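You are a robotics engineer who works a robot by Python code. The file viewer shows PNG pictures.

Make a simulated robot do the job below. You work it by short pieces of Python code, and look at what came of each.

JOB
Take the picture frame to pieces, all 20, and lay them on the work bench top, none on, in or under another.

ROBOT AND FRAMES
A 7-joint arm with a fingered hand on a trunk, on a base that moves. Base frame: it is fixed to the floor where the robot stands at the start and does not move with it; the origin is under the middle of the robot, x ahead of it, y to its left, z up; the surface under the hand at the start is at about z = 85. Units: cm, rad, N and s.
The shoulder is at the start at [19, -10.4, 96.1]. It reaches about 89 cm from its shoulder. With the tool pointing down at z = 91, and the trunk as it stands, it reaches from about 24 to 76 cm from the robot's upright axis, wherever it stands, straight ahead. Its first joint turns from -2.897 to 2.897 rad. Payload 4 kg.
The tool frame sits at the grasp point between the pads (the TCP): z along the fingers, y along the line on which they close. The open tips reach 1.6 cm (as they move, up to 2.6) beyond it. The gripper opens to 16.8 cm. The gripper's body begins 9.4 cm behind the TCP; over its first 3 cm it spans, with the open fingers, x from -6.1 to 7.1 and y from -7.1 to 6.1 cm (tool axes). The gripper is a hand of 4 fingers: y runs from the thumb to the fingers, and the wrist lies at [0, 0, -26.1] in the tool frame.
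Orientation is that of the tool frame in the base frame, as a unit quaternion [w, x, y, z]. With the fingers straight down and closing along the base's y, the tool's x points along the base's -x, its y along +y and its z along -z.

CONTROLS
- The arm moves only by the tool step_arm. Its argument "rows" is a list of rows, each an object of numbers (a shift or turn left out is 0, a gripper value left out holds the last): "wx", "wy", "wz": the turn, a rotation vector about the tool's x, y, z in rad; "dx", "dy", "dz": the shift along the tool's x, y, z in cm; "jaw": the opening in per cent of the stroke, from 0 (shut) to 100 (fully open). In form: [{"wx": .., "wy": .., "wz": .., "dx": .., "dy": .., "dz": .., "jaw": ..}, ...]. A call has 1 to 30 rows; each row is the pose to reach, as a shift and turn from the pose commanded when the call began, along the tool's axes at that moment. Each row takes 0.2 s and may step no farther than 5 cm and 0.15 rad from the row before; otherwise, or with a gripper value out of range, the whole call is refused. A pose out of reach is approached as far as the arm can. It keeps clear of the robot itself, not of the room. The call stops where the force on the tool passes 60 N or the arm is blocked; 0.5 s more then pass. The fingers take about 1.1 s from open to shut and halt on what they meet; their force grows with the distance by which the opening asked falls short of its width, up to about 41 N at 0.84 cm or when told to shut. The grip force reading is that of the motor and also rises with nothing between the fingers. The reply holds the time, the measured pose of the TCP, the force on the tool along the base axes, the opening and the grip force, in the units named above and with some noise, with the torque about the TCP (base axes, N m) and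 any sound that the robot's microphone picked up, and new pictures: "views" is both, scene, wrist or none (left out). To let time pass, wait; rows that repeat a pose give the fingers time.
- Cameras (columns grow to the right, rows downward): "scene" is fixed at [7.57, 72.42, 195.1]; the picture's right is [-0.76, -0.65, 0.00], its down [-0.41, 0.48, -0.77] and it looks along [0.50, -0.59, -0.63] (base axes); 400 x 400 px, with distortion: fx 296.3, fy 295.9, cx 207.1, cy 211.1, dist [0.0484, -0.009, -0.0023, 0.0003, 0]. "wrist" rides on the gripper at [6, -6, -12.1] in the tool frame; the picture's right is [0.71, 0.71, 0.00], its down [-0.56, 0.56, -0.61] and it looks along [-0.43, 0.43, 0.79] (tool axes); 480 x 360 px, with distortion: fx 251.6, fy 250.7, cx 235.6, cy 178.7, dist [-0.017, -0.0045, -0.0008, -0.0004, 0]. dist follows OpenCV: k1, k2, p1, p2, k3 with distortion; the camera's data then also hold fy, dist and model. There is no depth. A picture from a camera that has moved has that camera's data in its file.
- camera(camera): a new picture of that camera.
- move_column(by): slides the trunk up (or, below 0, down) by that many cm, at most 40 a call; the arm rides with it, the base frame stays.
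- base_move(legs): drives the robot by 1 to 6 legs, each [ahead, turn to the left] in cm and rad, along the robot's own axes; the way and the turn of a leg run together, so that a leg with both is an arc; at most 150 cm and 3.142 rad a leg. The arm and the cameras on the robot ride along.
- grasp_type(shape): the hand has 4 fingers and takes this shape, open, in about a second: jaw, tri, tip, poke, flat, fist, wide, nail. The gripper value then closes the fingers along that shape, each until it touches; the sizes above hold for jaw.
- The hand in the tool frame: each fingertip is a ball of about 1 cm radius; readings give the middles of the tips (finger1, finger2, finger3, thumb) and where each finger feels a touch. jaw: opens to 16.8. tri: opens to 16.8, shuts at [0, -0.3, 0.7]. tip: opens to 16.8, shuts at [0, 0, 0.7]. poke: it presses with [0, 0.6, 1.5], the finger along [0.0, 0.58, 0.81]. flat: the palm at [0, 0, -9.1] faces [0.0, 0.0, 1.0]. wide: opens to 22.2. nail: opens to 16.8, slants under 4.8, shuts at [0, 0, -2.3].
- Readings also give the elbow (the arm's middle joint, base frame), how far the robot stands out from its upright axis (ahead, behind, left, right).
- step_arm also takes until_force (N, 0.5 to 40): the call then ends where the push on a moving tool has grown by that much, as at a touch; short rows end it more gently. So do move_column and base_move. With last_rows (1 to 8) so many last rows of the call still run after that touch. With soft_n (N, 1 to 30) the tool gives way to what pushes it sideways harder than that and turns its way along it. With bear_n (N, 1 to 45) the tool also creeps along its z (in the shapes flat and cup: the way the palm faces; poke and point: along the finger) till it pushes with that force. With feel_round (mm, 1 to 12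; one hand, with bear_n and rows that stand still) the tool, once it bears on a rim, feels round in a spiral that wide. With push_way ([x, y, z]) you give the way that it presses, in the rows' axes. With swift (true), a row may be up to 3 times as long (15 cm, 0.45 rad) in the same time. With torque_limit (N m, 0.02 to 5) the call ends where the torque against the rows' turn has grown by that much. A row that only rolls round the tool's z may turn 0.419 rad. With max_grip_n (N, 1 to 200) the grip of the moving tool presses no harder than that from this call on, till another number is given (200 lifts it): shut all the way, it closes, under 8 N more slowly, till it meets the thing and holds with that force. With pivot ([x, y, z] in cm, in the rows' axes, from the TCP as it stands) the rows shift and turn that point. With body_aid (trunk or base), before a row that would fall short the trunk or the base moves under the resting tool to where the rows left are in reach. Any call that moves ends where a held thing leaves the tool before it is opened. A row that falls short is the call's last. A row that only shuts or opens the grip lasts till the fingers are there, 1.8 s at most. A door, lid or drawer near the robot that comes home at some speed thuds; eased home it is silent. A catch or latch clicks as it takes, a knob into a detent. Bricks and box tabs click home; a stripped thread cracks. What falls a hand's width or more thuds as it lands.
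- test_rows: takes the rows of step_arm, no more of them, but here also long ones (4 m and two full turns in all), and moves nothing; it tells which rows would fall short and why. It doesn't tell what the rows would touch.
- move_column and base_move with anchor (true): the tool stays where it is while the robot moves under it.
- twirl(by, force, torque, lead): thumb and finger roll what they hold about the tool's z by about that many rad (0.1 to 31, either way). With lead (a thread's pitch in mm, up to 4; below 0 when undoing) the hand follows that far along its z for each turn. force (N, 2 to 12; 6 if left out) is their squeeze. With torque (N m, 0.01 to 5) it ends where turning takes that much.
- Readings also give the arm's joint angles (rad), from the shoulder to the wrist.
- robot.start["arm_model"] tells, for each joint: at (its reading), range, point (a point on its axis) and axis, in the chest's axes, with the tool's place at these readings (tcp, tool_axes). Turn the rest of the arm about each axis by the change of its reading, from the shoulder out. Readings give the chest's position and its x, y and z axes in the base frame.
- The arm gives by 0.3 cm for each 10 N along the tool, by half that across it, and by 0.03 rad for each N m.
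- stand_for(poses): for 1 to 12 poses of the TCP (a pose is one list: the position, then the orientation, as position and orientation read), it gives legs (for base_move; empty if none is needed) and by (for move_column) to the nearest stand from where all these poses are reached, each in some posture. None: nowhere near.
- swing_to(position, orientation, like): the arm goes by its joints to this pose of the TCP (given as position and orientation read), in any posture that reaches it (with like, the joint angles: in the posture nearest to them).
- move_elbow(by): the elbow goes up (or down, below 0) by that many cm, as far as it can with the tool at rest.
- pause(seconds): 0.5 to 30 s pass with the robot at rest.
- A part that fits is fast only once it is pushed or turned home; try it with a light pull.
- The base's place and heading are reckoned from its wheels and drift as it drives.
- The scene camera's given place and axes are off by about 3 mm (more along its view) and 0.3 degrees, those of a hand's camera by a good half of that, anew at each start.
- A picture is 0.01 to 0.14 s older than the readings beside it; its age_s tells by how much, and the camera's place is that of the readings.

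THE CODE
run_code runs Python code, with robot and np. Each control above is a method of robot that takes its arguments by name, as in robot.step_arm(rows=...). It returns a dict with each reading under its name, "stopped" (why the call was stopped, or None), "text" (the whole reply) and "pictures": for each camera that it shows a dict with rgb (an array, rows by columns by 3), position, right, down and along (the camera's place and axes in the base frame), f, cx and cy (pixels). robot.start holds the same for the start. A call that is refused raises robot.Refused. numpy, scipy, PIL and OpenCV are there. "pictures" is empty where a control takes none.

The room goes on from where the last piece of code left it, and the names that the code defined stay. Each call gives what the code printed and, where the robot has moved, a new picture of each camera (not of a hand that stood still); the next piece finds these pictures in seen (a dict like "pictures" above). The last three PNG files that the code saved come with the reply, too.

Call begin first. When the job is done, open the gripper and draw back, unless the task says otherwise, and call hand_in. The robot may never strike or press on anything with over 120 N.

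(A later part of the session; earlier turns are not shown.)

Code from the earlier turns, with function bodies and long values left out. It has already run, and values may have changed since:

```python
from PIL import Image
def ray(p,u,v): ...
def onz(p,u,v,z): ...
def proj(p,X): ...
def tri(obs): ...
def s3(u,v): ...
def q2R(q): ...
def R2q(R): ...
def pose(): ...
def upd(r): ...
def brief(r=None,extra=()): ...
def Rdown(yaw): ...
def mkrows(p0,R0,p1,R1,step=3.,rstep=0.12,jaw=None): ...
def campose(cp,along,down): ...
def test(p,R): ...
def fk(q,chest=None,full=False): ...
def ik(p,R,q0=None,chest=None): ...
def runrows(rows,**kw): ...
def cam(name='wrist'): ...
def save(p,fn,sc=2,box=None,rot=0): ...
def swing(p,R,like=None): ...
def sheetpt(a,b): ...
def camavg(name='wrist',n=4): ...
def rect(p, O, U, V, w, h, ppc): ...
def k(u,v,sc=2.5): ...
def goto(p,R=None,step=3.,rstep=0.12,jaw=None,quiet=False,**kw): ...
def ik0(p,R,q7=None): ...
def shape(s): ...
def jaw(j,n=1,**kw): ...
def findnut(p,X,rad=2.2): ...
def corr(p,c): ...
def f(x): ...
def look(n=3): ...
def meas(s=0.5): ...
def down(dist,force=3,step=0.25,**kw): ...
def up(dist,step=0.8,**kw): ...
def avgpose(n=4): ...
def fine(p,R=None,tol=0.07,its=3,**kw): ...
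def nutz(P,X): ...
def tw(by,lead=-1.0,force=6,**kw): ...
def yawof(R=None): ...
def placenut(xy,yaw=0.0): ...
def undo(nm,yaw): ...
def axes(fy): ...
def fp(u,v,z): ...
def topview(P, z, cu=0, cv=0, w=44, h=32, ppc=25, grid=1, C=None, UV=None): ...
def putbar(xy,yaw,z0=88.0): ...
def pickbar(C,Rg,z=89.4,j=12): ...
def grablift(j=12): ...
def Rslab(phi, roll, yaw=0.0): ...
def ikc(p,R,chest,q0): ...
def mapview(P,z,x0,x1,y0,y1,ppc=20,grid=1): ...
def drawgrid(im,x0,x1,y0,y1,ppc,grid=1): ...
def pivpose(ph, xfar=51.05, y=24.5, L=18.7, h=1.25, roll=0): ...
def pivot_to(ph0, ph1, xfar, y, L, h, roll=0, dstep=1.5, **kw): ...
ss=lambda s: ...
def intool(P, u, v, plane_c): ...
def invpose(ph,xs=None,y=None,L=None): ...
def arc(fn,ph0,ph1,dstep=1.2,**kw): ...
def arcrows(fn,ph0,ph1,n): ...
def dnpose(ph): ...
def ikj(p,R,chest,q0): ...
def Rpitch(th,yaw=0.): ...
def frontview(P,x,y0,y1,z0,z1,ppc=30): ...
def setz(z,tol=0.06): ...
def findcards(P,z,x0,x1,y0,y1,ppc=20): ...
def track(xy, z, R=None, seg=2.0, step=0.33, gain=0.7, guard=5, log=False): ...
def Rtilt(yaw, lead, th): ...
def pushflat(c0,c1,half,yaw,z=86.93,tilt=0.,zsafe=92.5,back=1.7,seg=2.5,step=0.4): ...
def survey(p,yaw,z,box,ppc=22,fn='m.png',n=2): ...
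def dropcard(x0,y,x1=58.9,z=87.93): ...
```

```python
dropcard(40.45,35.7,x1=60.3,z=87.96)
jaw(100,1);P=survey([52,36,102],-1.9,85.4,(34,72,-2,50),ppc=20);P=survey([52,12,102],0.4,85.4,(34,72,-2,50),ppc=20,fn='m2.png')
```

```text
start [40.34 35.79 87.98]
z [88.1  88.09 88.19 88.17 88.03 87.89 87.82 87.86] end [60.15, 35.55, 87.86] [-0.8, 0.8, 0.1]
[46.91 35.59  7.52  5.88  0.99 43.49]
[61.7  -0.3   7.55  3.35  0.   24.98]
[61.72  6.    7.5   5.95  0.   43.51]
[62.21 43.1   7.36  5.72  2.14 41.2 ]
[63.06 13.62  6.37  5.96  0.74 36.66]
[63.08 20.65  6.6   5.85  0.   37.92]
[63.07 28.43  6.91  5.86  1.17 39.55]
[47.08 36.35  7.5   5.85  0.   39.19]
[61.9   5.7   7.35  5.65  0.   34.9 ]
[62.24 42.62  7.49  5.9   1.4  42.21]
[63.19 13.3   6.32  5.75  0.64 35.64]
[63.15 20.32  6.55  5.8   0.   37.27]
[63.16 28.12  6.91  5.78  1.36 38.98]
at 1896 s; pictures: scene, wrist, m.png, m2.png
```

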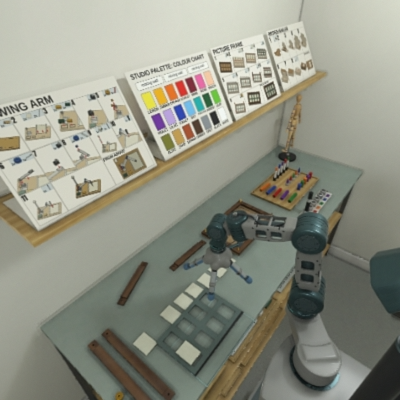

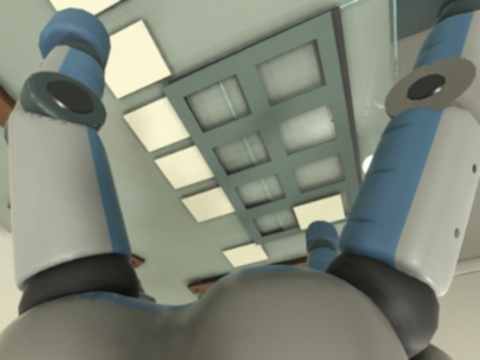

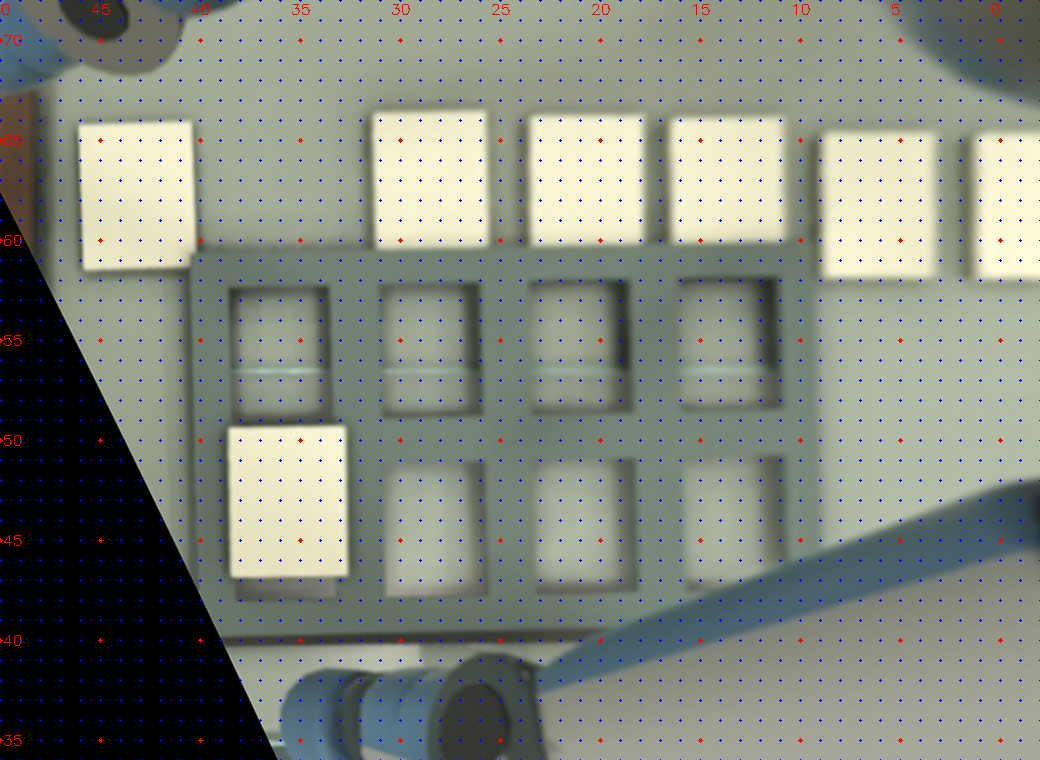

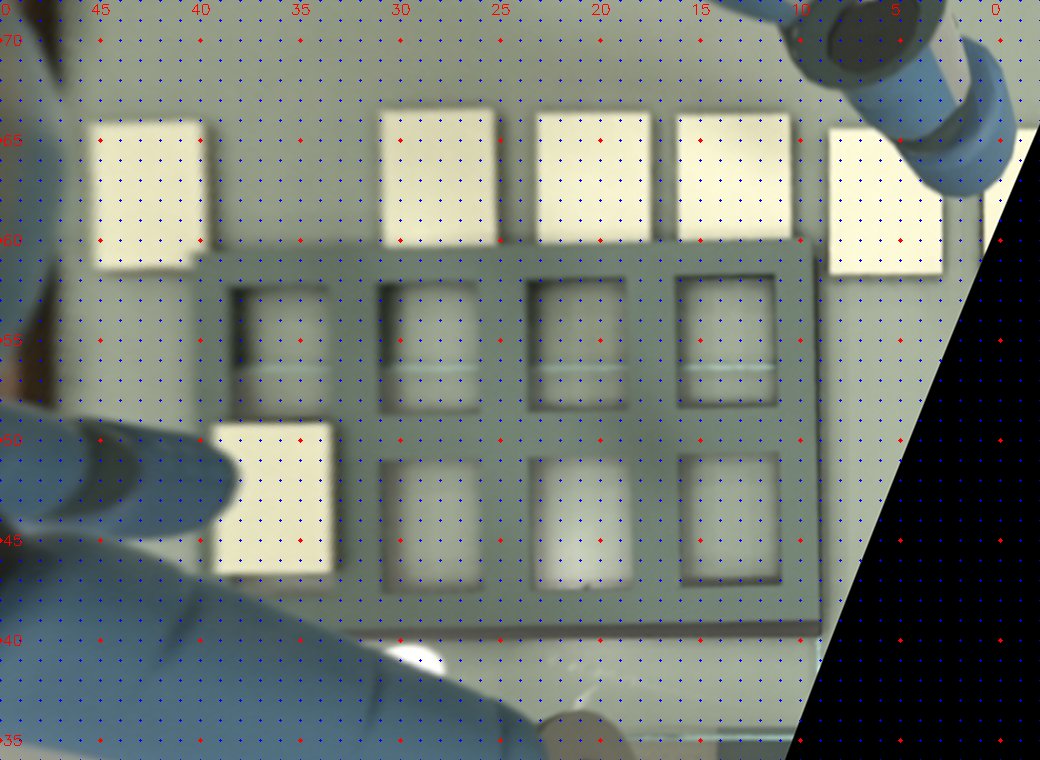

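```python
jaw(10,2)
dropcard(42.1,35.7,x1=60.4,z=87.88)
jaw(100,1);P=survey([52,36,102],-1.9,85.4,(34,72,-2,50),ppc=20)
```

```text
start [42.14 35.81 87.92]
z [87.84 87.78 87.78 87.86 87.8  87.95 87.97 87.89] end [60.38, 35.7, 87.89] [-0.4, -0.5, -0.7]
[61.9  -0.23  7.55  3.5   0.   25.84]
[61.93  6.12  7.5   5.9   0.   43.48]
[62.62 43.14  7.37  5.69  3.88 40.91]
[63.35 13.67  6.35  6.    0.   36.91]
[63.35 20.72  6.35  5.9   0.   36.58]
[63.45 28.5   6.55  5.85  0.   37.33]
[63.79 35.88  7.26  5.76  0.6  40.91]
at 1929 s; pictures: scene, wrist, m.png
```

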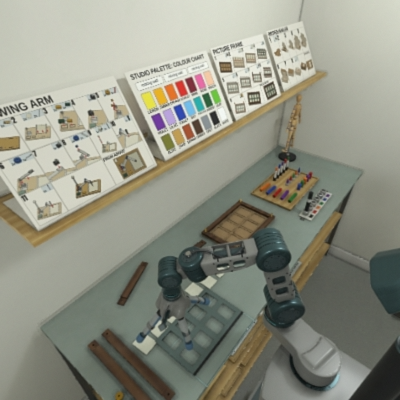

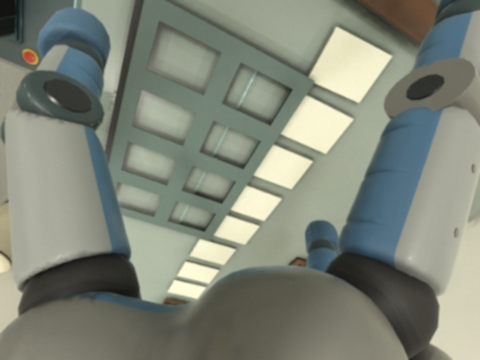

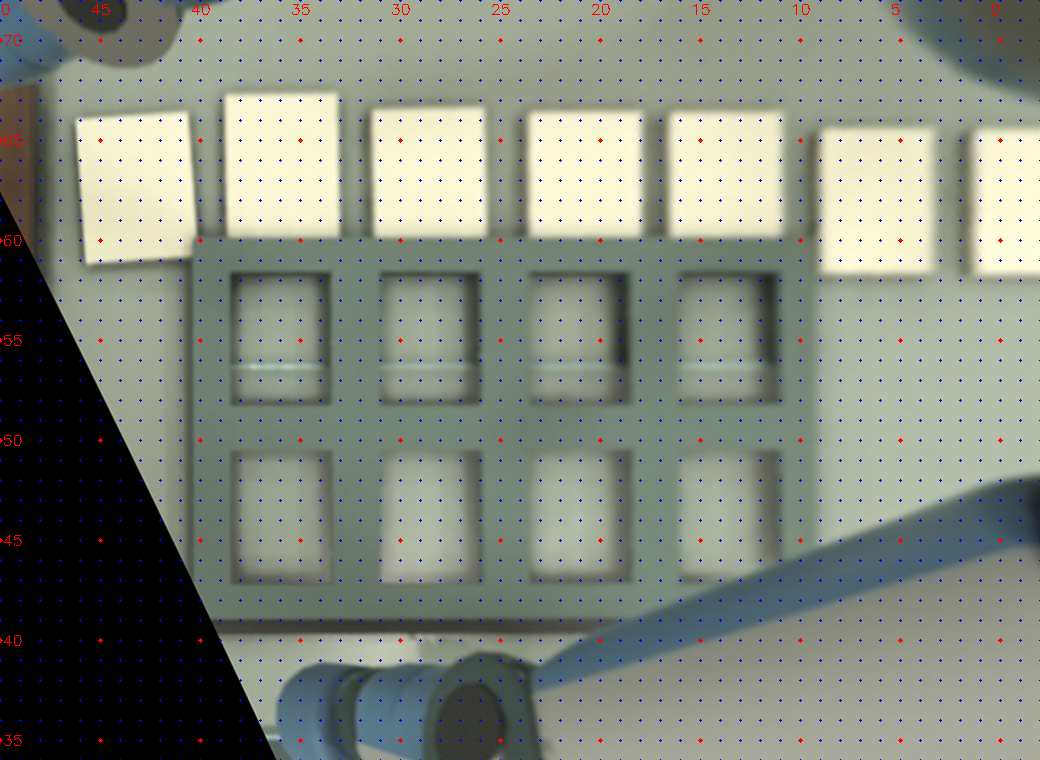

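```python
shape('jaw')
goto([50.5,24.7,95],Rdown(-np.pi/4),quiet=True);P1=look(3)
goto([50.5,24.7,95],Rdown(np.pi/4),quiet=True);P2=look(3)
Image.fromarray(np.hstack([mapview(P1,85.95,40,62,14,36,28),mapview(P2,85.95,40,62,14,36,28)])).save('m.png')
```

```text
at 1936 s; pictures: scene, wrist, m.png
```

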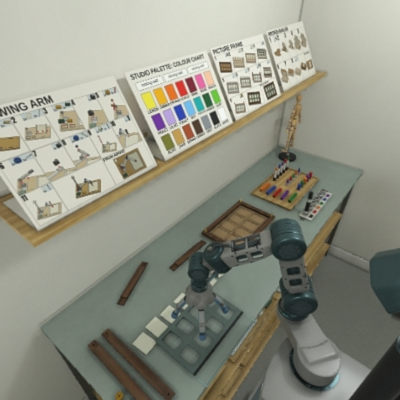

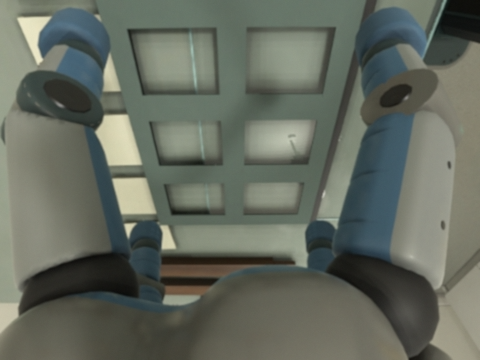

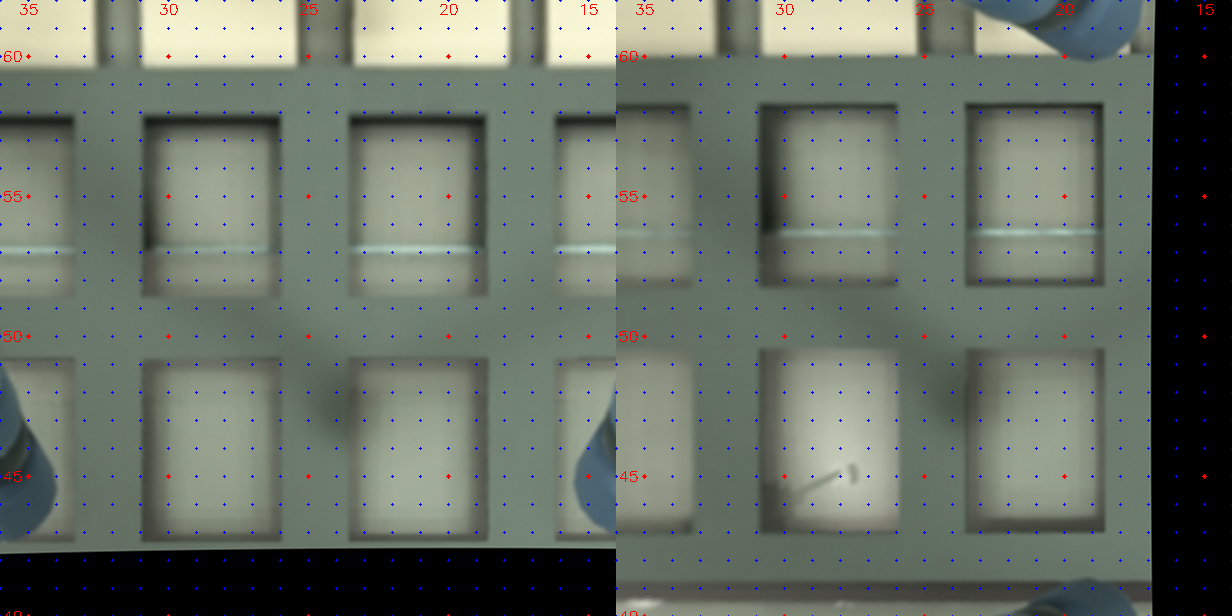

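```python
jaw(34,2);Rm=Rdown(np.pi/4)
goto([50.6,24.75,89],Rm,step=1.0,quiet=True);fine([50.6,24.75,88.6],Rm,tol=0.15,its=1)
r=goto([50.6,24.75,87.4],Rm,step=0.3,until_force=2)
r=down(0.6,2,0.3);brief(r,['touch'])
up(0.08)
r=jaw(0,6,max_grip_n=7);brief(r,['touch','fingertips'])
r=up(1.5,0.25);r=meas();brief(r,['touch','mean force'])
```

```text
t 1944.1 pos [50.63, 24.75, 87.6] F [0.9, 0.6, -0.3] T [-0.06, 0.04, -0.01] w 5.56 gf 0.0 stop None
t 1944.8 pos [50.7, 24.69, 86.96] F [0.1, -0.6, 1.6] T [0.0, 0.03, -0.01] w 5.56 gf 0.0 stop None ('touch', [None, [-0.13, 4.08, 1.78], None, None])
t 1947.5 pos [50.71, 24.66, 87.15] F [-1.0, -0.3, 5.6] T [0.01, -0.02, 0.03] w 3.07 gf 6.7 stop None ('touch', [[2.21, 0.45, 1.42], [0.09, 1.94, 1.4], [-1.99, -0.43, 1.4], [-0.29, -2.09, 1.41]]) ('fingertips', [[2.16, 0.1, 0.47], [-0.05, 2.08, 0.53], [-1.97, -0.01, 0.49], [-0.07, -2.21, 0.49]])
t 1949.7 pos [50.64, 24.76, 88.57] F [0.9, 0.3, 0.2] T [0.0, -0.03, 0.01] w 3.04 gf 7.0 stop None ('touch', [[2.3, 0.46, 1.42], [0.25, 2.05, 1.38], [-1.99, -0.43, 1.38], [-0.34, -2.17, 1.44]]) ('mean force', [0.26, 0.03, -0.37])
at 1950 s; pictures: scene, wrist
```

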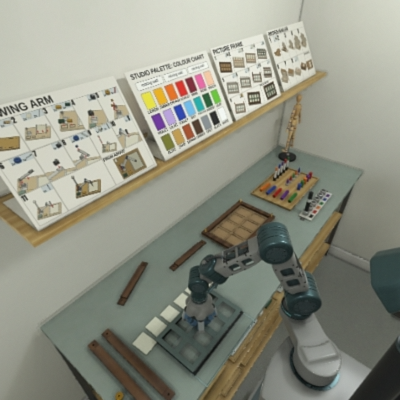

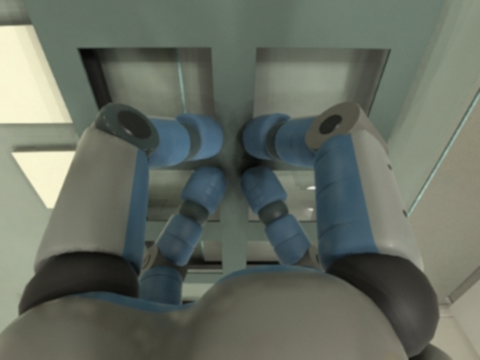

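```python
print(test([46.5,-36.5,88.5],Rm))
r=goto([46.5,22,88.6],Rm,step=0.4);brief(r,['touch','joint angles'])
if not r['stopped']:
    r=goto([46.5,-10,88.5],Rm,step=0.7);brief(r,['touch','joint angles'])
```

```text
every row is in reach
fingertips at the last pose, as now bent (base frame): [[44.9, -38.1, 87.6], [45.0, -35.1, 87.6], [47.9, -35.1, 87.6], [48.0, -38.1, 87.6]]
t 1952.6 pos [46.38, 21.97, 88.42] F [-0.1, 0.2, 0.1] T [-0.01, -0.03, -0.02] w 3.04 gf 6.9 stop None
t 1952.6 pos [46.38, 21.97, 88.42] F [-0.1, 0.2, 0.1] T [-0.01, -0.03, -0.02] w 3.04 gf 6.9 stop None ('touch', [[2.18, 0.49, 1.41], [0.25, 1.98, 1.4], [-2.01, -0.42, 1.37], [-0.46, -2.21, 1.36]]) ('joint angles', [0.761, -1.417, 0.237, 2.197, -0.009, 0.707, -1.71])
t 1962.6 pos [46.49, -9.95, 88.59] F [-0.7, 0.3, -1.1] T [0.03, 0.01, -0.01] w 3.04 gf 7.3 stop None
t 1962.6 pos [46.49, -9.95, 88.59] F [-0.7, 0.3, -1.1] T [0.03, 0.01, -0.01] w 3.04 gf 7.3 stop None ('touch', [[2.16, 0.51, 1.44], [0.19, 1.98, 1.37], [-1.98, -0.4, 1.44], [-0.43, -2.24, 1.39]]) ('joint angles', [1.243, -0.981, 0.286, 2.119, -0.002, 0.737, -2.625])
at 1963 s; pictures: scene, wrist
```

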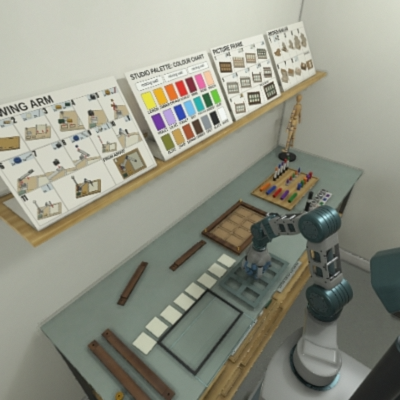

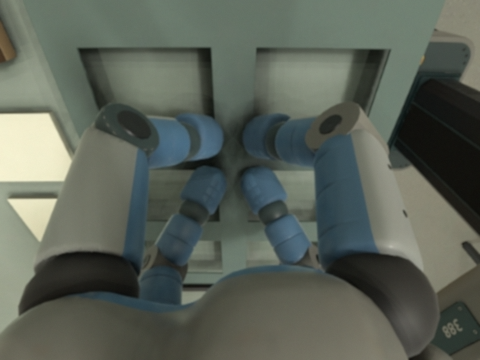

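```python
r=goto([47.2,-37.5,88.4],Rm,step=0.7);brief(r,['touch','joint angles'])
if not r['stopped'] and not r['bad']:
    r=goto([47.2,-37.5,87.3],Rm,step=0.4,until_force=2)
    r=down(0.7,2,0.3);brief(r,['touch'])
    up(0.05);jaw(28,4);up(3,0.6);up(9,1.5)
    jaw(100,1)
    P=survey([46,-30,101],-1.6,85.2,(32,66,-66,-14),ppc=20)
```

```text
t 1971.4 pos [47.29, -37.53, 88.32] F [-0.5, -0.6, -0.1] T [0.01, -0.02, -0.01] w 3.04 gf 6.5 stop None
t 1971.4 pos [47.29, -37.53, 88.32] F [-0.5, -0.6, -0.1] T [0.01, -0.02, -0.01] w 3.04 gf 6.5 stop None ('touch', [[2.18, 0.3, 1.37], [0.29, 2.01, 1.37], [-2.05, -0.39, 1.48], [-0.42, -2.18, 1.39]]) ('joint angles', [1.794, -1.079, 1.325, 0.255, -0.082, 1.564, -3.005])
t 1972.5 pos [47.21, -37.45, 87.16] F [0.3, -0.5, 0.0] T [-0.02, 0.02, -0.01] w 3.04 gf 7.2 stop None
t 1973.5 pos [47.21, -37.48, 86.72] F [0.3, -0.5, -0.1] T [-0.04, 0.01, 0.02] w 3.04 gf 6.7 stop None ('touch', [[2.24, 0.36, 1.39], [0.25, 1.96, 1.4], [-2.01, -0.36, 1.51], [-0.41, -2.22, 1.4]])
at 1985 s; pictures: scene, wrist, m.png
```

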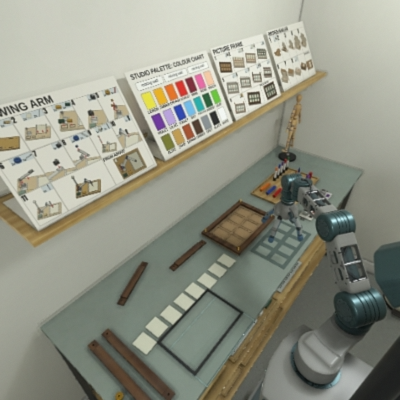

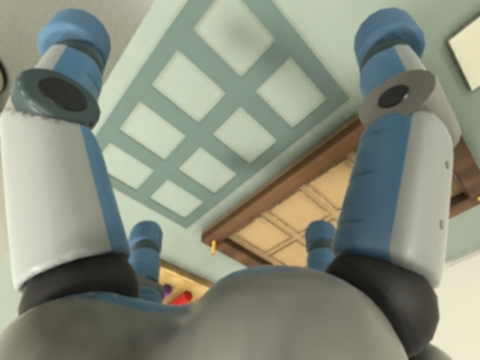

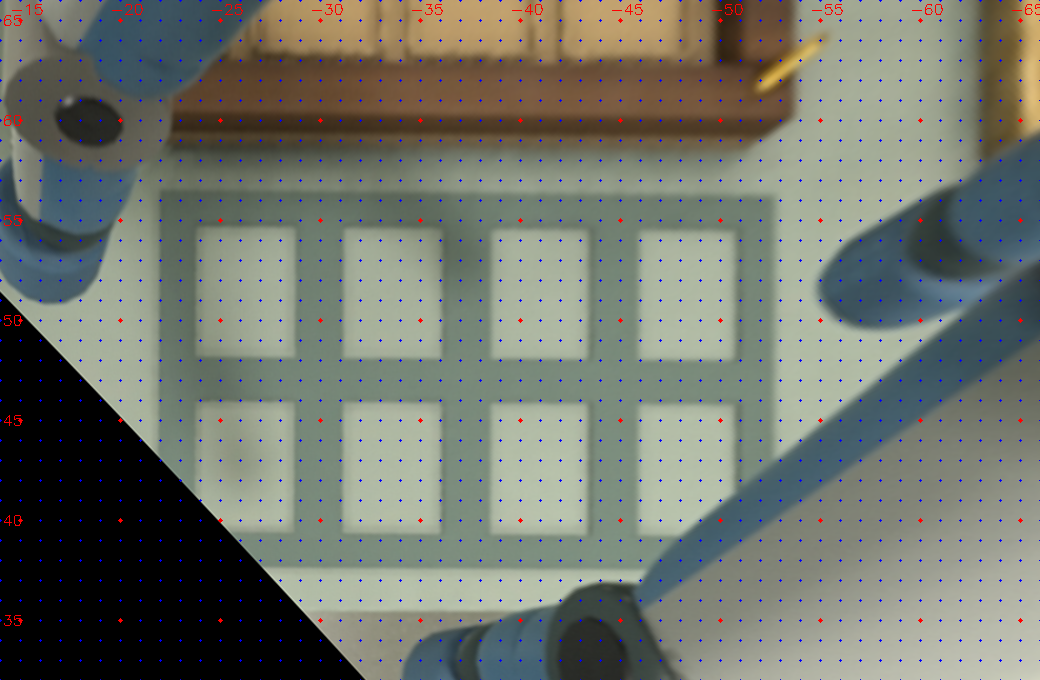

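```python
goto([48,0,101],Rdown(-0.5),quiet=True)
P=survey([46,14,102],0.7,85.5,(32,68,2,50),ppc=22)
P=survey([46,36,102],-2.2,85.5,(32,68,2,50),ppc=22,fn='m2.png')
```

```text
[61.97 20.3   5.8   5.45 89.36 29.57]
[62.72 28.08  6.7   5.8   0.   35.7 ]
[ 61.05  42.53   5.84   4.33 -85.91  18.07]
[63.62 35.33  7.25  5.64  0.43 25.54]
[61.71  6.04  7.28  5.89  0.55 37.87]
[ 60.85  13.57   5.9    3.45 -90.    17.61]
[62.62 20.62  6.9   5.9   0.   36.71]
[ 61.67  28.36   5.85   5.   -87.51  25.89]
at 1997 s; pictures: scene, wrist, m.png, m2.png
```

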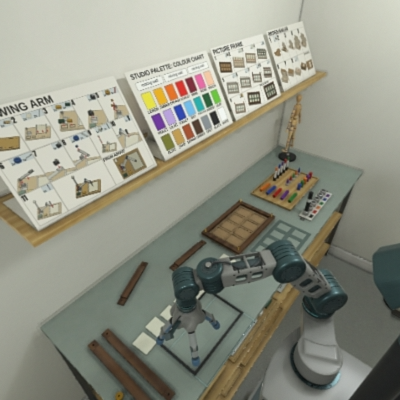

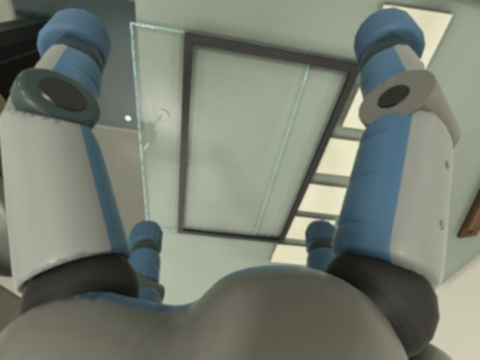

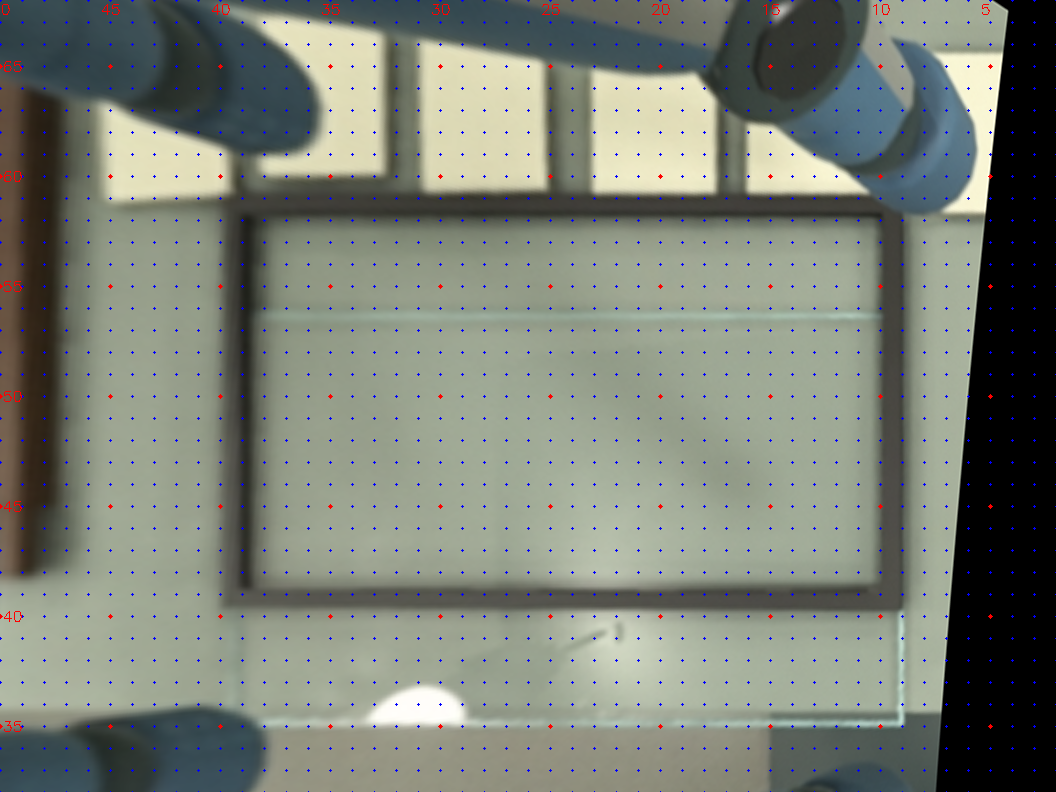

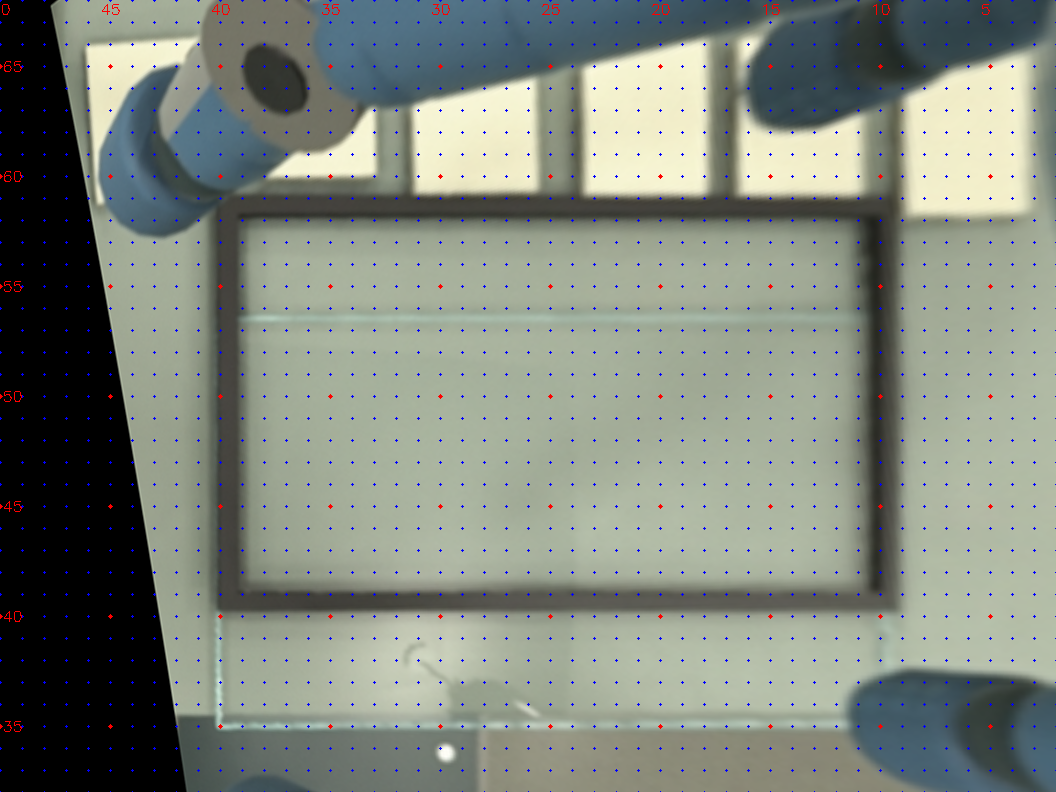

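```python
goto([44,26,98],Rdown(-1.0),quiet=True);shape('tip');jaw(72,2)
goto([43.4,24.6,92],Rdown(0),quiet=True)
goto([43.4,24.6,88],Rdown(0),step=1,quiet=True)
r=down(1.4,2,0.3);brief(r,['touch']);up(0.15)
z=avgpose()[0][2];print(z)
r=track([39.2,24.6],z,Rdown(0),log=True)
runrows([dict(dx=-0.5,dz=-0.2)]);up(5,1.2)
print(test([34.0,24.6,86.3],Rdown(0)))
P1=look(2);Image.fromarray(mapview(P1,85.4,30,62,4,46,22)).save('m.png')
```

```text
t 2006.8 pos [43.32, 24.65, 86.84] F [0.4, -0.8, 1.0] T [0.04, 0.01, 0.03] w 12.21 gf 0.0 stop stopped in row 5: the force on the tool changed by as much as was asked; the commanded pose now lies on the row's line, as far along as the tool got ('touch', [None, [-0.19, 7.66, 1.71], None, None])
86.95
z [87.13 87.  ] end [39.36, 24.63, 87.0] [0.9, 0.4, 0.4]
would fall short: row 1 (row 1: the arm would meet the robot's body; short by 2.6 cm and 0.0 rad; the last pose is in reach with the trunk moved by -10.0 cm; with body_aid the robot looks for a place from which the rows are in reach)
fingertips at the last pose, as now bent (base frame): [[21.5, 24.5, 87.5], [33.9, 31.6, 85.6], [46.3, 24.6, 87.6], [34.0, 17.6, 85.6]]
at 2015 s; pictures: scene, wrist, m.png
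```

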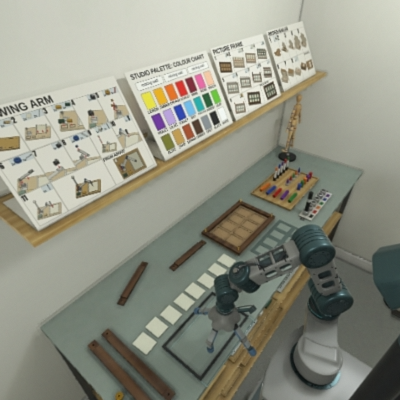

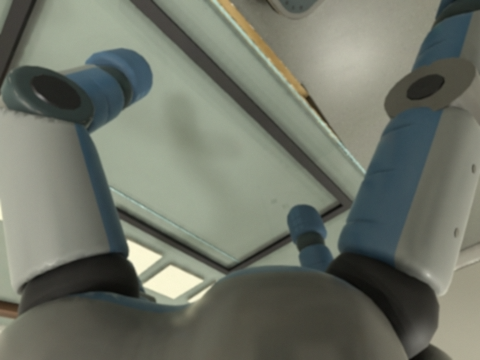

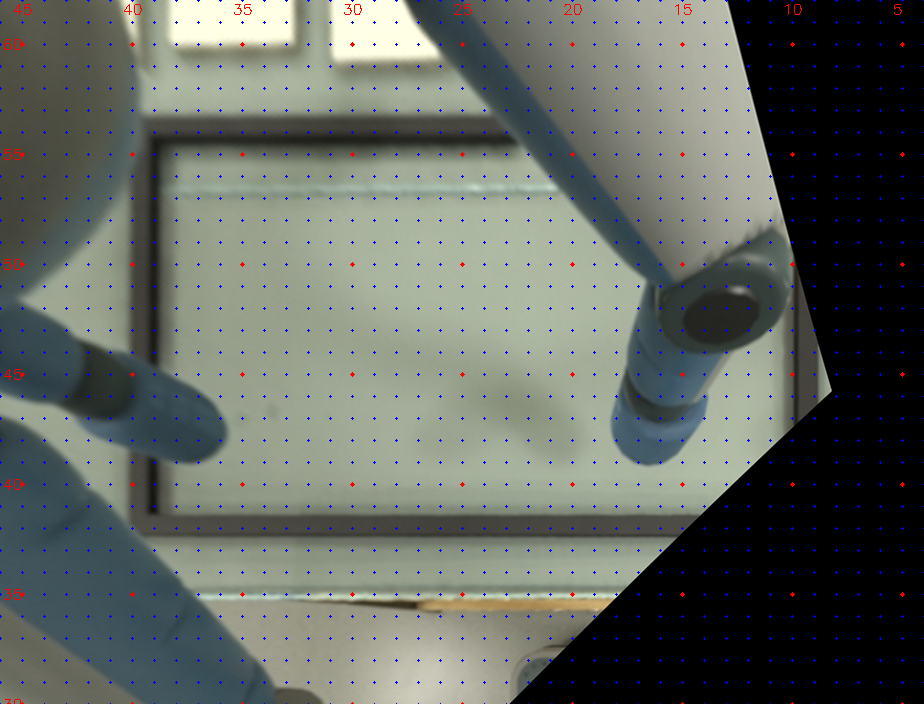

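```python
up(3,1.5)
r=upd(robot.base_move(legs=[[-12,0]]));brief(r,['robot x, y, heading'])
goto([33.2,24.6,94],Rdown(0),quiet=True)
P1=look(2);Image.fromarray(mapview(P1,85.1,30,62,4,46,22)).save('m2.png')
r=goto([33.2,24.6,86.3],Rdown(0),step=0.8,until_force=3);print(setz(86.3))
r=runrows([dict(dx=-0.25*(i+1)) for i in range(8)],until_force=4);brief(r,['touch'])
r=runrows([dict(dx=-0.1*(i+1)) for i in range(18)],bear_n=2.5);brief(r,['touch'])
r=runrows([dict(dx=0.3,dz=-0.2),dict(dx=0.6,dz=-0.5)]);up(6,1.2)
P1=look(2);Image.fromarray(mapview(P1,85.1,30,62,4,46,22)).save('m.png')
```

```text
t 2017.6 pos [27.99, 24.44, 95.19] F [-0.1, -0.1, -0.2] T [0.0, 0.01, 0.01] w 12.2 gf 0.0 stop None ('robot x, y, heading', [-7.77, 14.95, -0.02])
t 2021.9 pos [33.22, 24.51, 86.42] F [-0.2, -0.8, 0.2] T [-0.04, -0.05, -0.01] w 12.2 gf 0.0 stop None
[33.31 24.6  86.23]
t 2029.1 pos [34.79, 24.49, 86.27] F [-1.5, -0.9, 0.9] T [-0.06, 0.04, -0.03] w 11.91 gf 0.0 stop stopped in row 8: the force on the tool changed by as much as was asked; the commanded pose now lies on the row's line, as far along as the tool got ('touch', [None, [-0.52, 6.99, 1.17], None, [-0.58, -7.02, 1.34]])
t 2033.1 pos [34.86, 24.44, 86.38] F [-37.5, 0.2, 2.3] T [0.16, 0.44, -0.5] w 11.72 gf 0.8 stop None ('touch', [None, [-0.59, 7.24, 1.21], None, [-0.48, -7.55, 1.26]])
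at 2035 s; pictures: scene, wrist, m2.png, m.png
```

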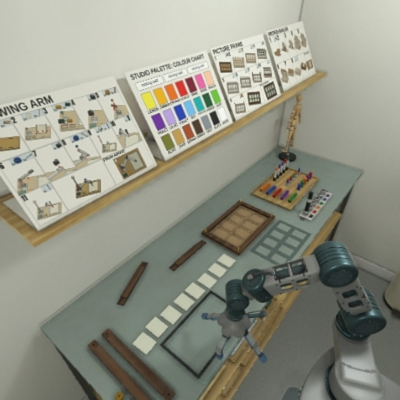

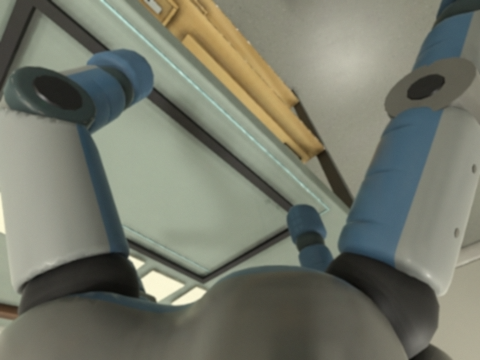

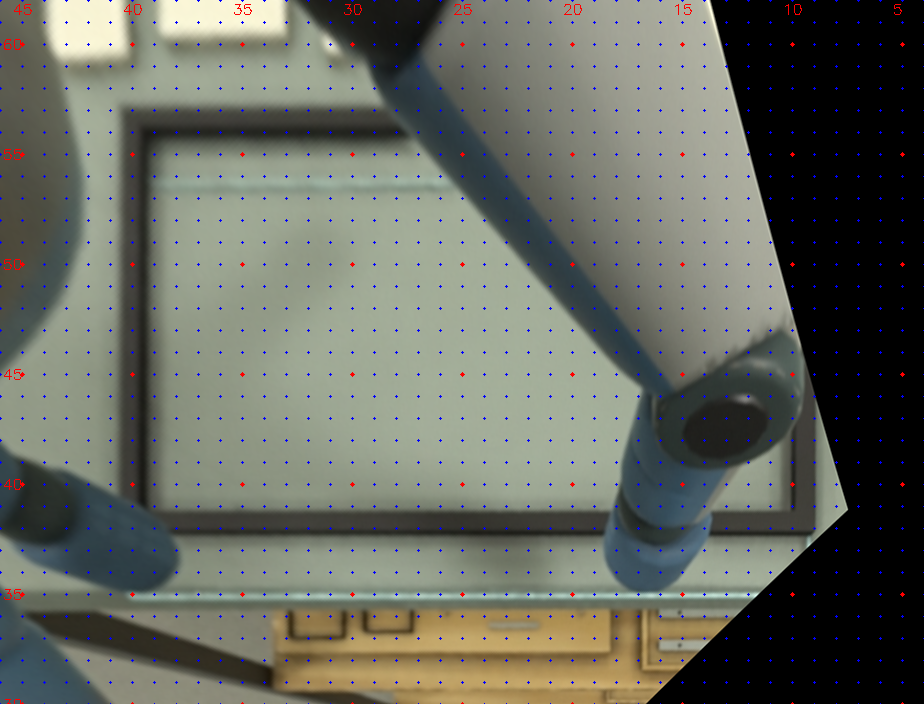

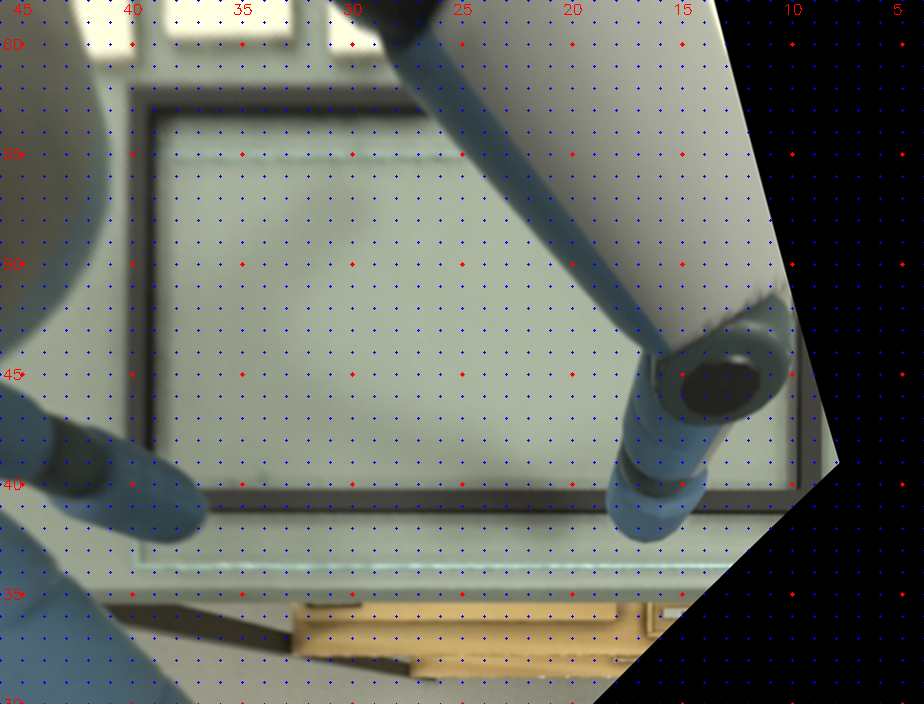

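```python
jaw(55,2);Rg=Rdown(-np.pi/2)
goto([45.7,7.0,93],Rg,quiet=True)
goto([45.7,7.0,87.6],Rg,step=1,quiet=True)
r=down(1.2,2,0.3);brief(r,['touch'])
r=runrows([dict(dz=0.)]*3,bear_n=2.5);brief(r,['touch'])
sg=np.sign(pose()[1][1,0])
for k_ in range(4):
    r=runrows([dict(dx=float(sg*0.25*(i+1))) for i in range(8)],bear_n=2.5);brief(r)
    if np.hypot(*r['force'][:2])>8: break
runrows([dict(dx=float(-sg*0.5),dz=-0.3)]);up(8,1.2)
jaw(100,1);P=survey([46,14,101],0.7,85.3,(32,68,2,52),ppc=22)
```

```text
t 2043.3 pos [45.71, 7.06, 86.95] F [-0.9, 0.2, -0.2] T [-0.02, -0.01, -0.01] w 9.27 gf 0.1 stop stopped in row 4: the force on the tool changed by as much as was asked; the commanded pose now lies on the row's line, as far along as the tool got ('touch', None)
t 2044.2 pos [45.71, 7.05, 86.9] F [0.1, 0.3, 2.2] T [-0.01, 0.12, -0.01] w 9.25 gf 0.0 stop None ('touch', [None, None, None, [0.1, -5.93, 1.73]])
t 2046.1 pos [45.67, 8.87, 86.72] F [0.3, -1.4, 3.7] T [-0.03, 0.16, 0.07] w 9.32 gf 0.2 stop None
t 2048.2 pos [45.67, 11.07, 86.72] F [0.3, -0.4, 1.3] T [0.02, 0.05, 0.03] w 9.24 gf 0.1 stop None
t 2050.2 pos [45.69, 13.09, 86.72] F [0.3, 0.0, -0.2] T [-0.03, 0.01, 0.01] w 9.21 gf 0.0 stop None
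t 2052.1 pos [45.79, 15.06, 86.6] F [-0.8, -0.8, 3.2] T [0.0, 0.14, 0.05] w 9.21 gf 0.1 stop None
[ 61.53  20.45   5.75   4.6  -90.    24.72]
[62.35 28.32  5.87  5.8   1.27 30.8 ]
[62.73 42.99  7.58  5.85  3.64 42.9 ]
[63.28 35.75  6.4   5.85  0.   34.49]
at 2060 s; pictures: scene, wrist, m.png
```

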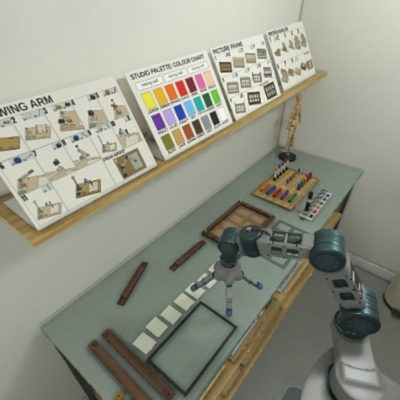

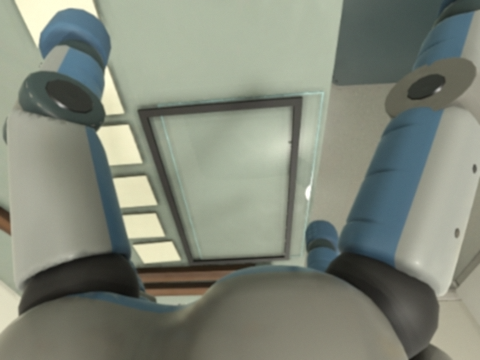

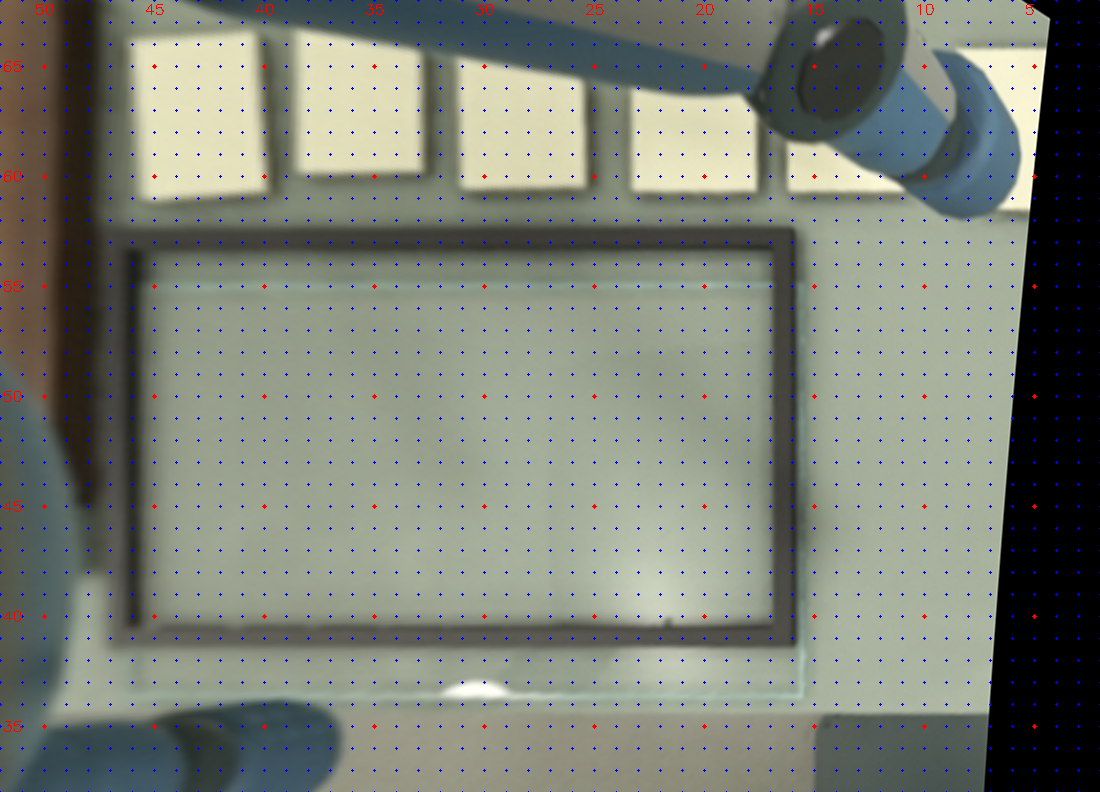

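```python
jaw(60,2)
goto([41.8,31.4,93],Rdown(0),quiet=True)
goto([41.8,31.4,88],Rdown(0),step=1,quiet=True)
r=goto([41.8,31.4,87.1],Rdown(0),step=0.3,until_force=2,quiet=True);print(setz(87.08))
r=track([39.05,31.4],87.08,Rdown(0),log=True)
runrows([dict(dx=-0.5,dz=-0.2)]);up(5,1.2)
goto([46.8,19.3,93],Rg,quiet=True)
P1=look(2);Image.fromarray(mapview(P1,85.5,32,68,2,52,20)).save('m2.png')
goto([46.8,19.3,88],Rg,step=1,quiet=True)
r=goto([46.8,19.3,87.1],Rg,step=0.3,until_force=2,quiet=True);print(setz(87.08))
r=track([46.8,13.5],87.08,Rg,log=True)
up(-0.18,0.1)
r=track([46.8,-16.9],86.88,Rg,seg=3,step=0.45,log=True)
runrows([dict(dx=float(sg*0.5),dz=-0.3)]);up(8,1.2)
jaw(100,1);P=survey([44,-12,104],0.6,85.3,(32,68,-25,25),ppc=22)
```

```text
[41.76 31.32 87.16]
z [87.09 86.95] end [38.98, 31.39, 86.95] [0.7, -0.9, -0.5]
[46.76 19.37 87.03]
z [86.92 87.01 87.13] end [46.8, 13.34, 87.13] [-0.2, 0.2, 0.2]
z [86.8  86.91 86.83 87.08 86.91 86.87 86.8  86.76 86.89 86.99 86.88] end [46.75, -16.91, 86.88] [0.2, 0.1, 0.7]
[61.2  -9.52  5.85  5.6   0.   25.52]
[61.85 -2.1   7.25  5.65  0.   38.75]
[61.85  5.65  7.35  5.65  0.   40.74]
[62.65 13.19  7.38  5.72  0.48 41.01]
[62.62 20.25  7.5   5.85  0.   42.58]
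at 2119 s; pictures: scene, wrist, m2.png, m.png
```

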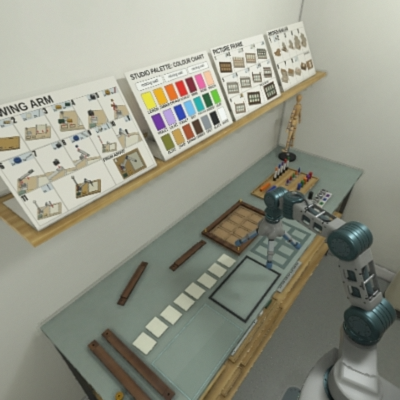

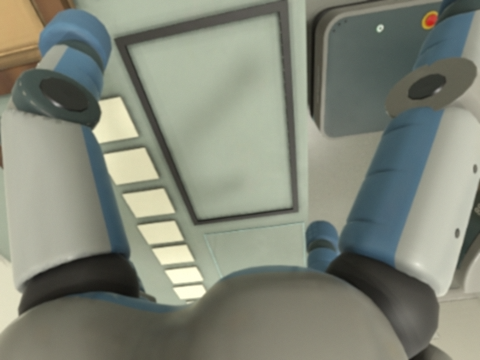

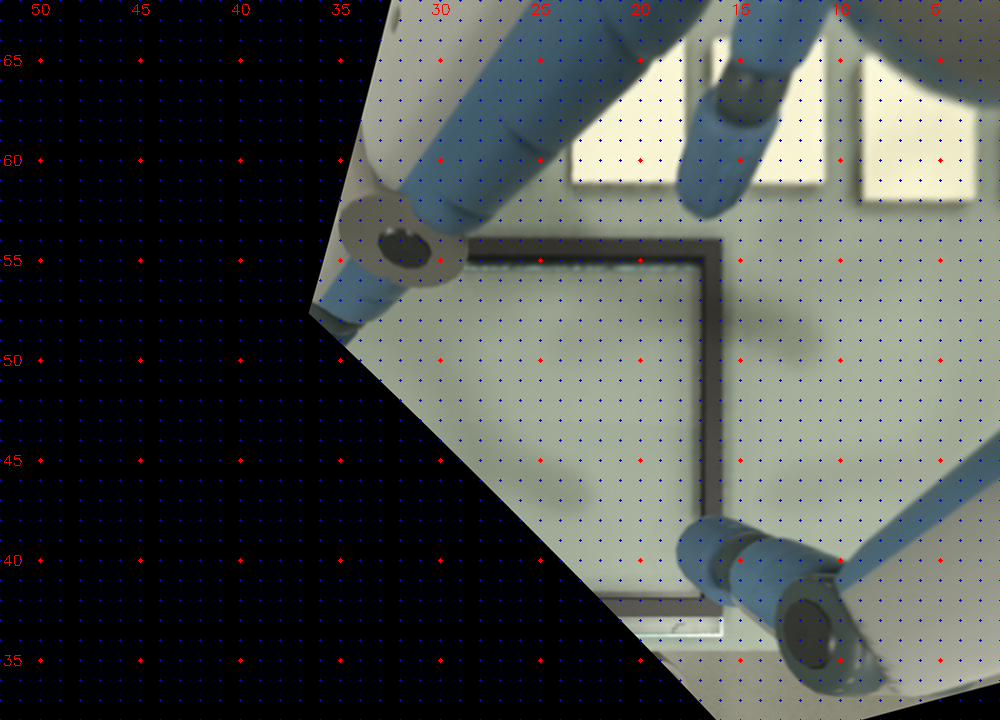

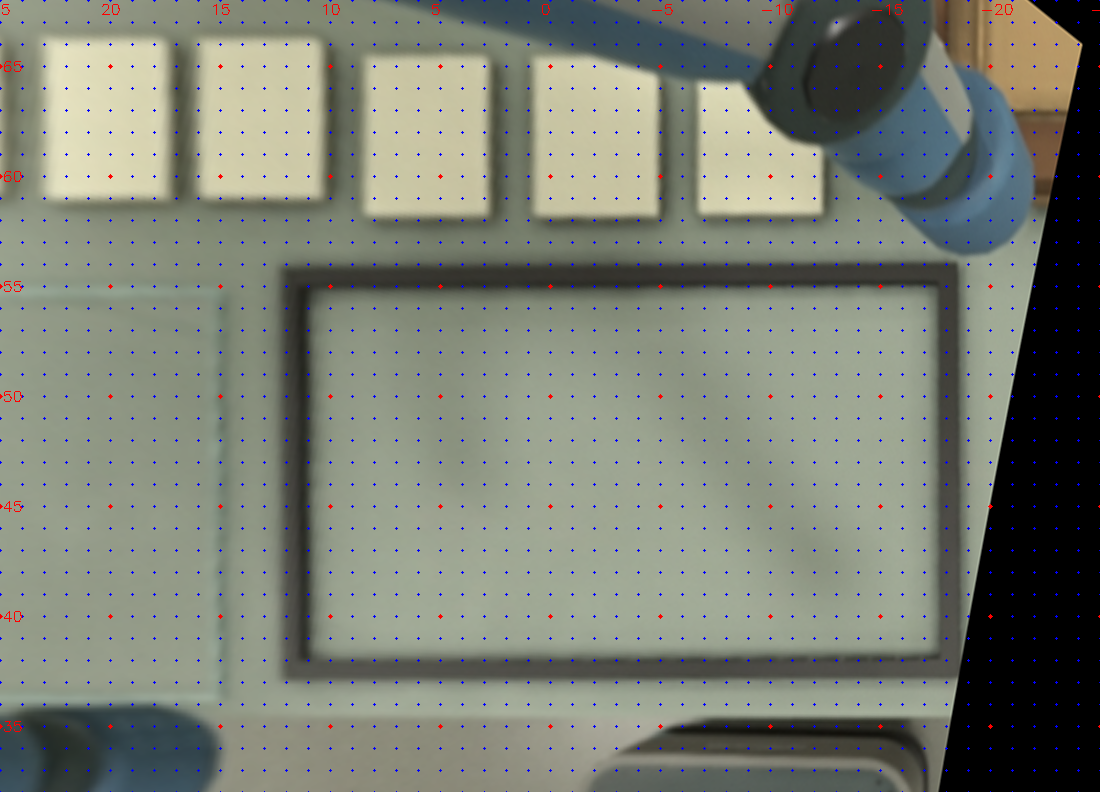

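```python
print(pose())
survey([46,36,102],-2.2,85.3,(32,80,10,68),ppc=18)
brief()
```

```text
(array([ 43.89, -11.98, 104.19]), array([[-0.82, -0.57,  0.  ],
       [-0.57,  0.82, -0.  ],
       [-0.  , -0.  , -1.  ]]))
[ 61.3   13.45   5.85   4.55 -90.    19.78]
[62.8  20.53  7.55  5.9   0.   43.18]
[62.97 28.38  7.41  5.86  1.32 41.84]
[62.23 43.13  6.43  5.78  3.41 35.53]
[63.08 35.8   6.1   5.75  0.   28.53]
t 2123.9 pos [46.26, 35.97, 102.09] F [0.2, -0.1, 0.9] T [0.05, 0.02, 0.02] w 16.66 gf 0.1 stop None
at 2124 s; pictures: scene, wrist, m.png
```

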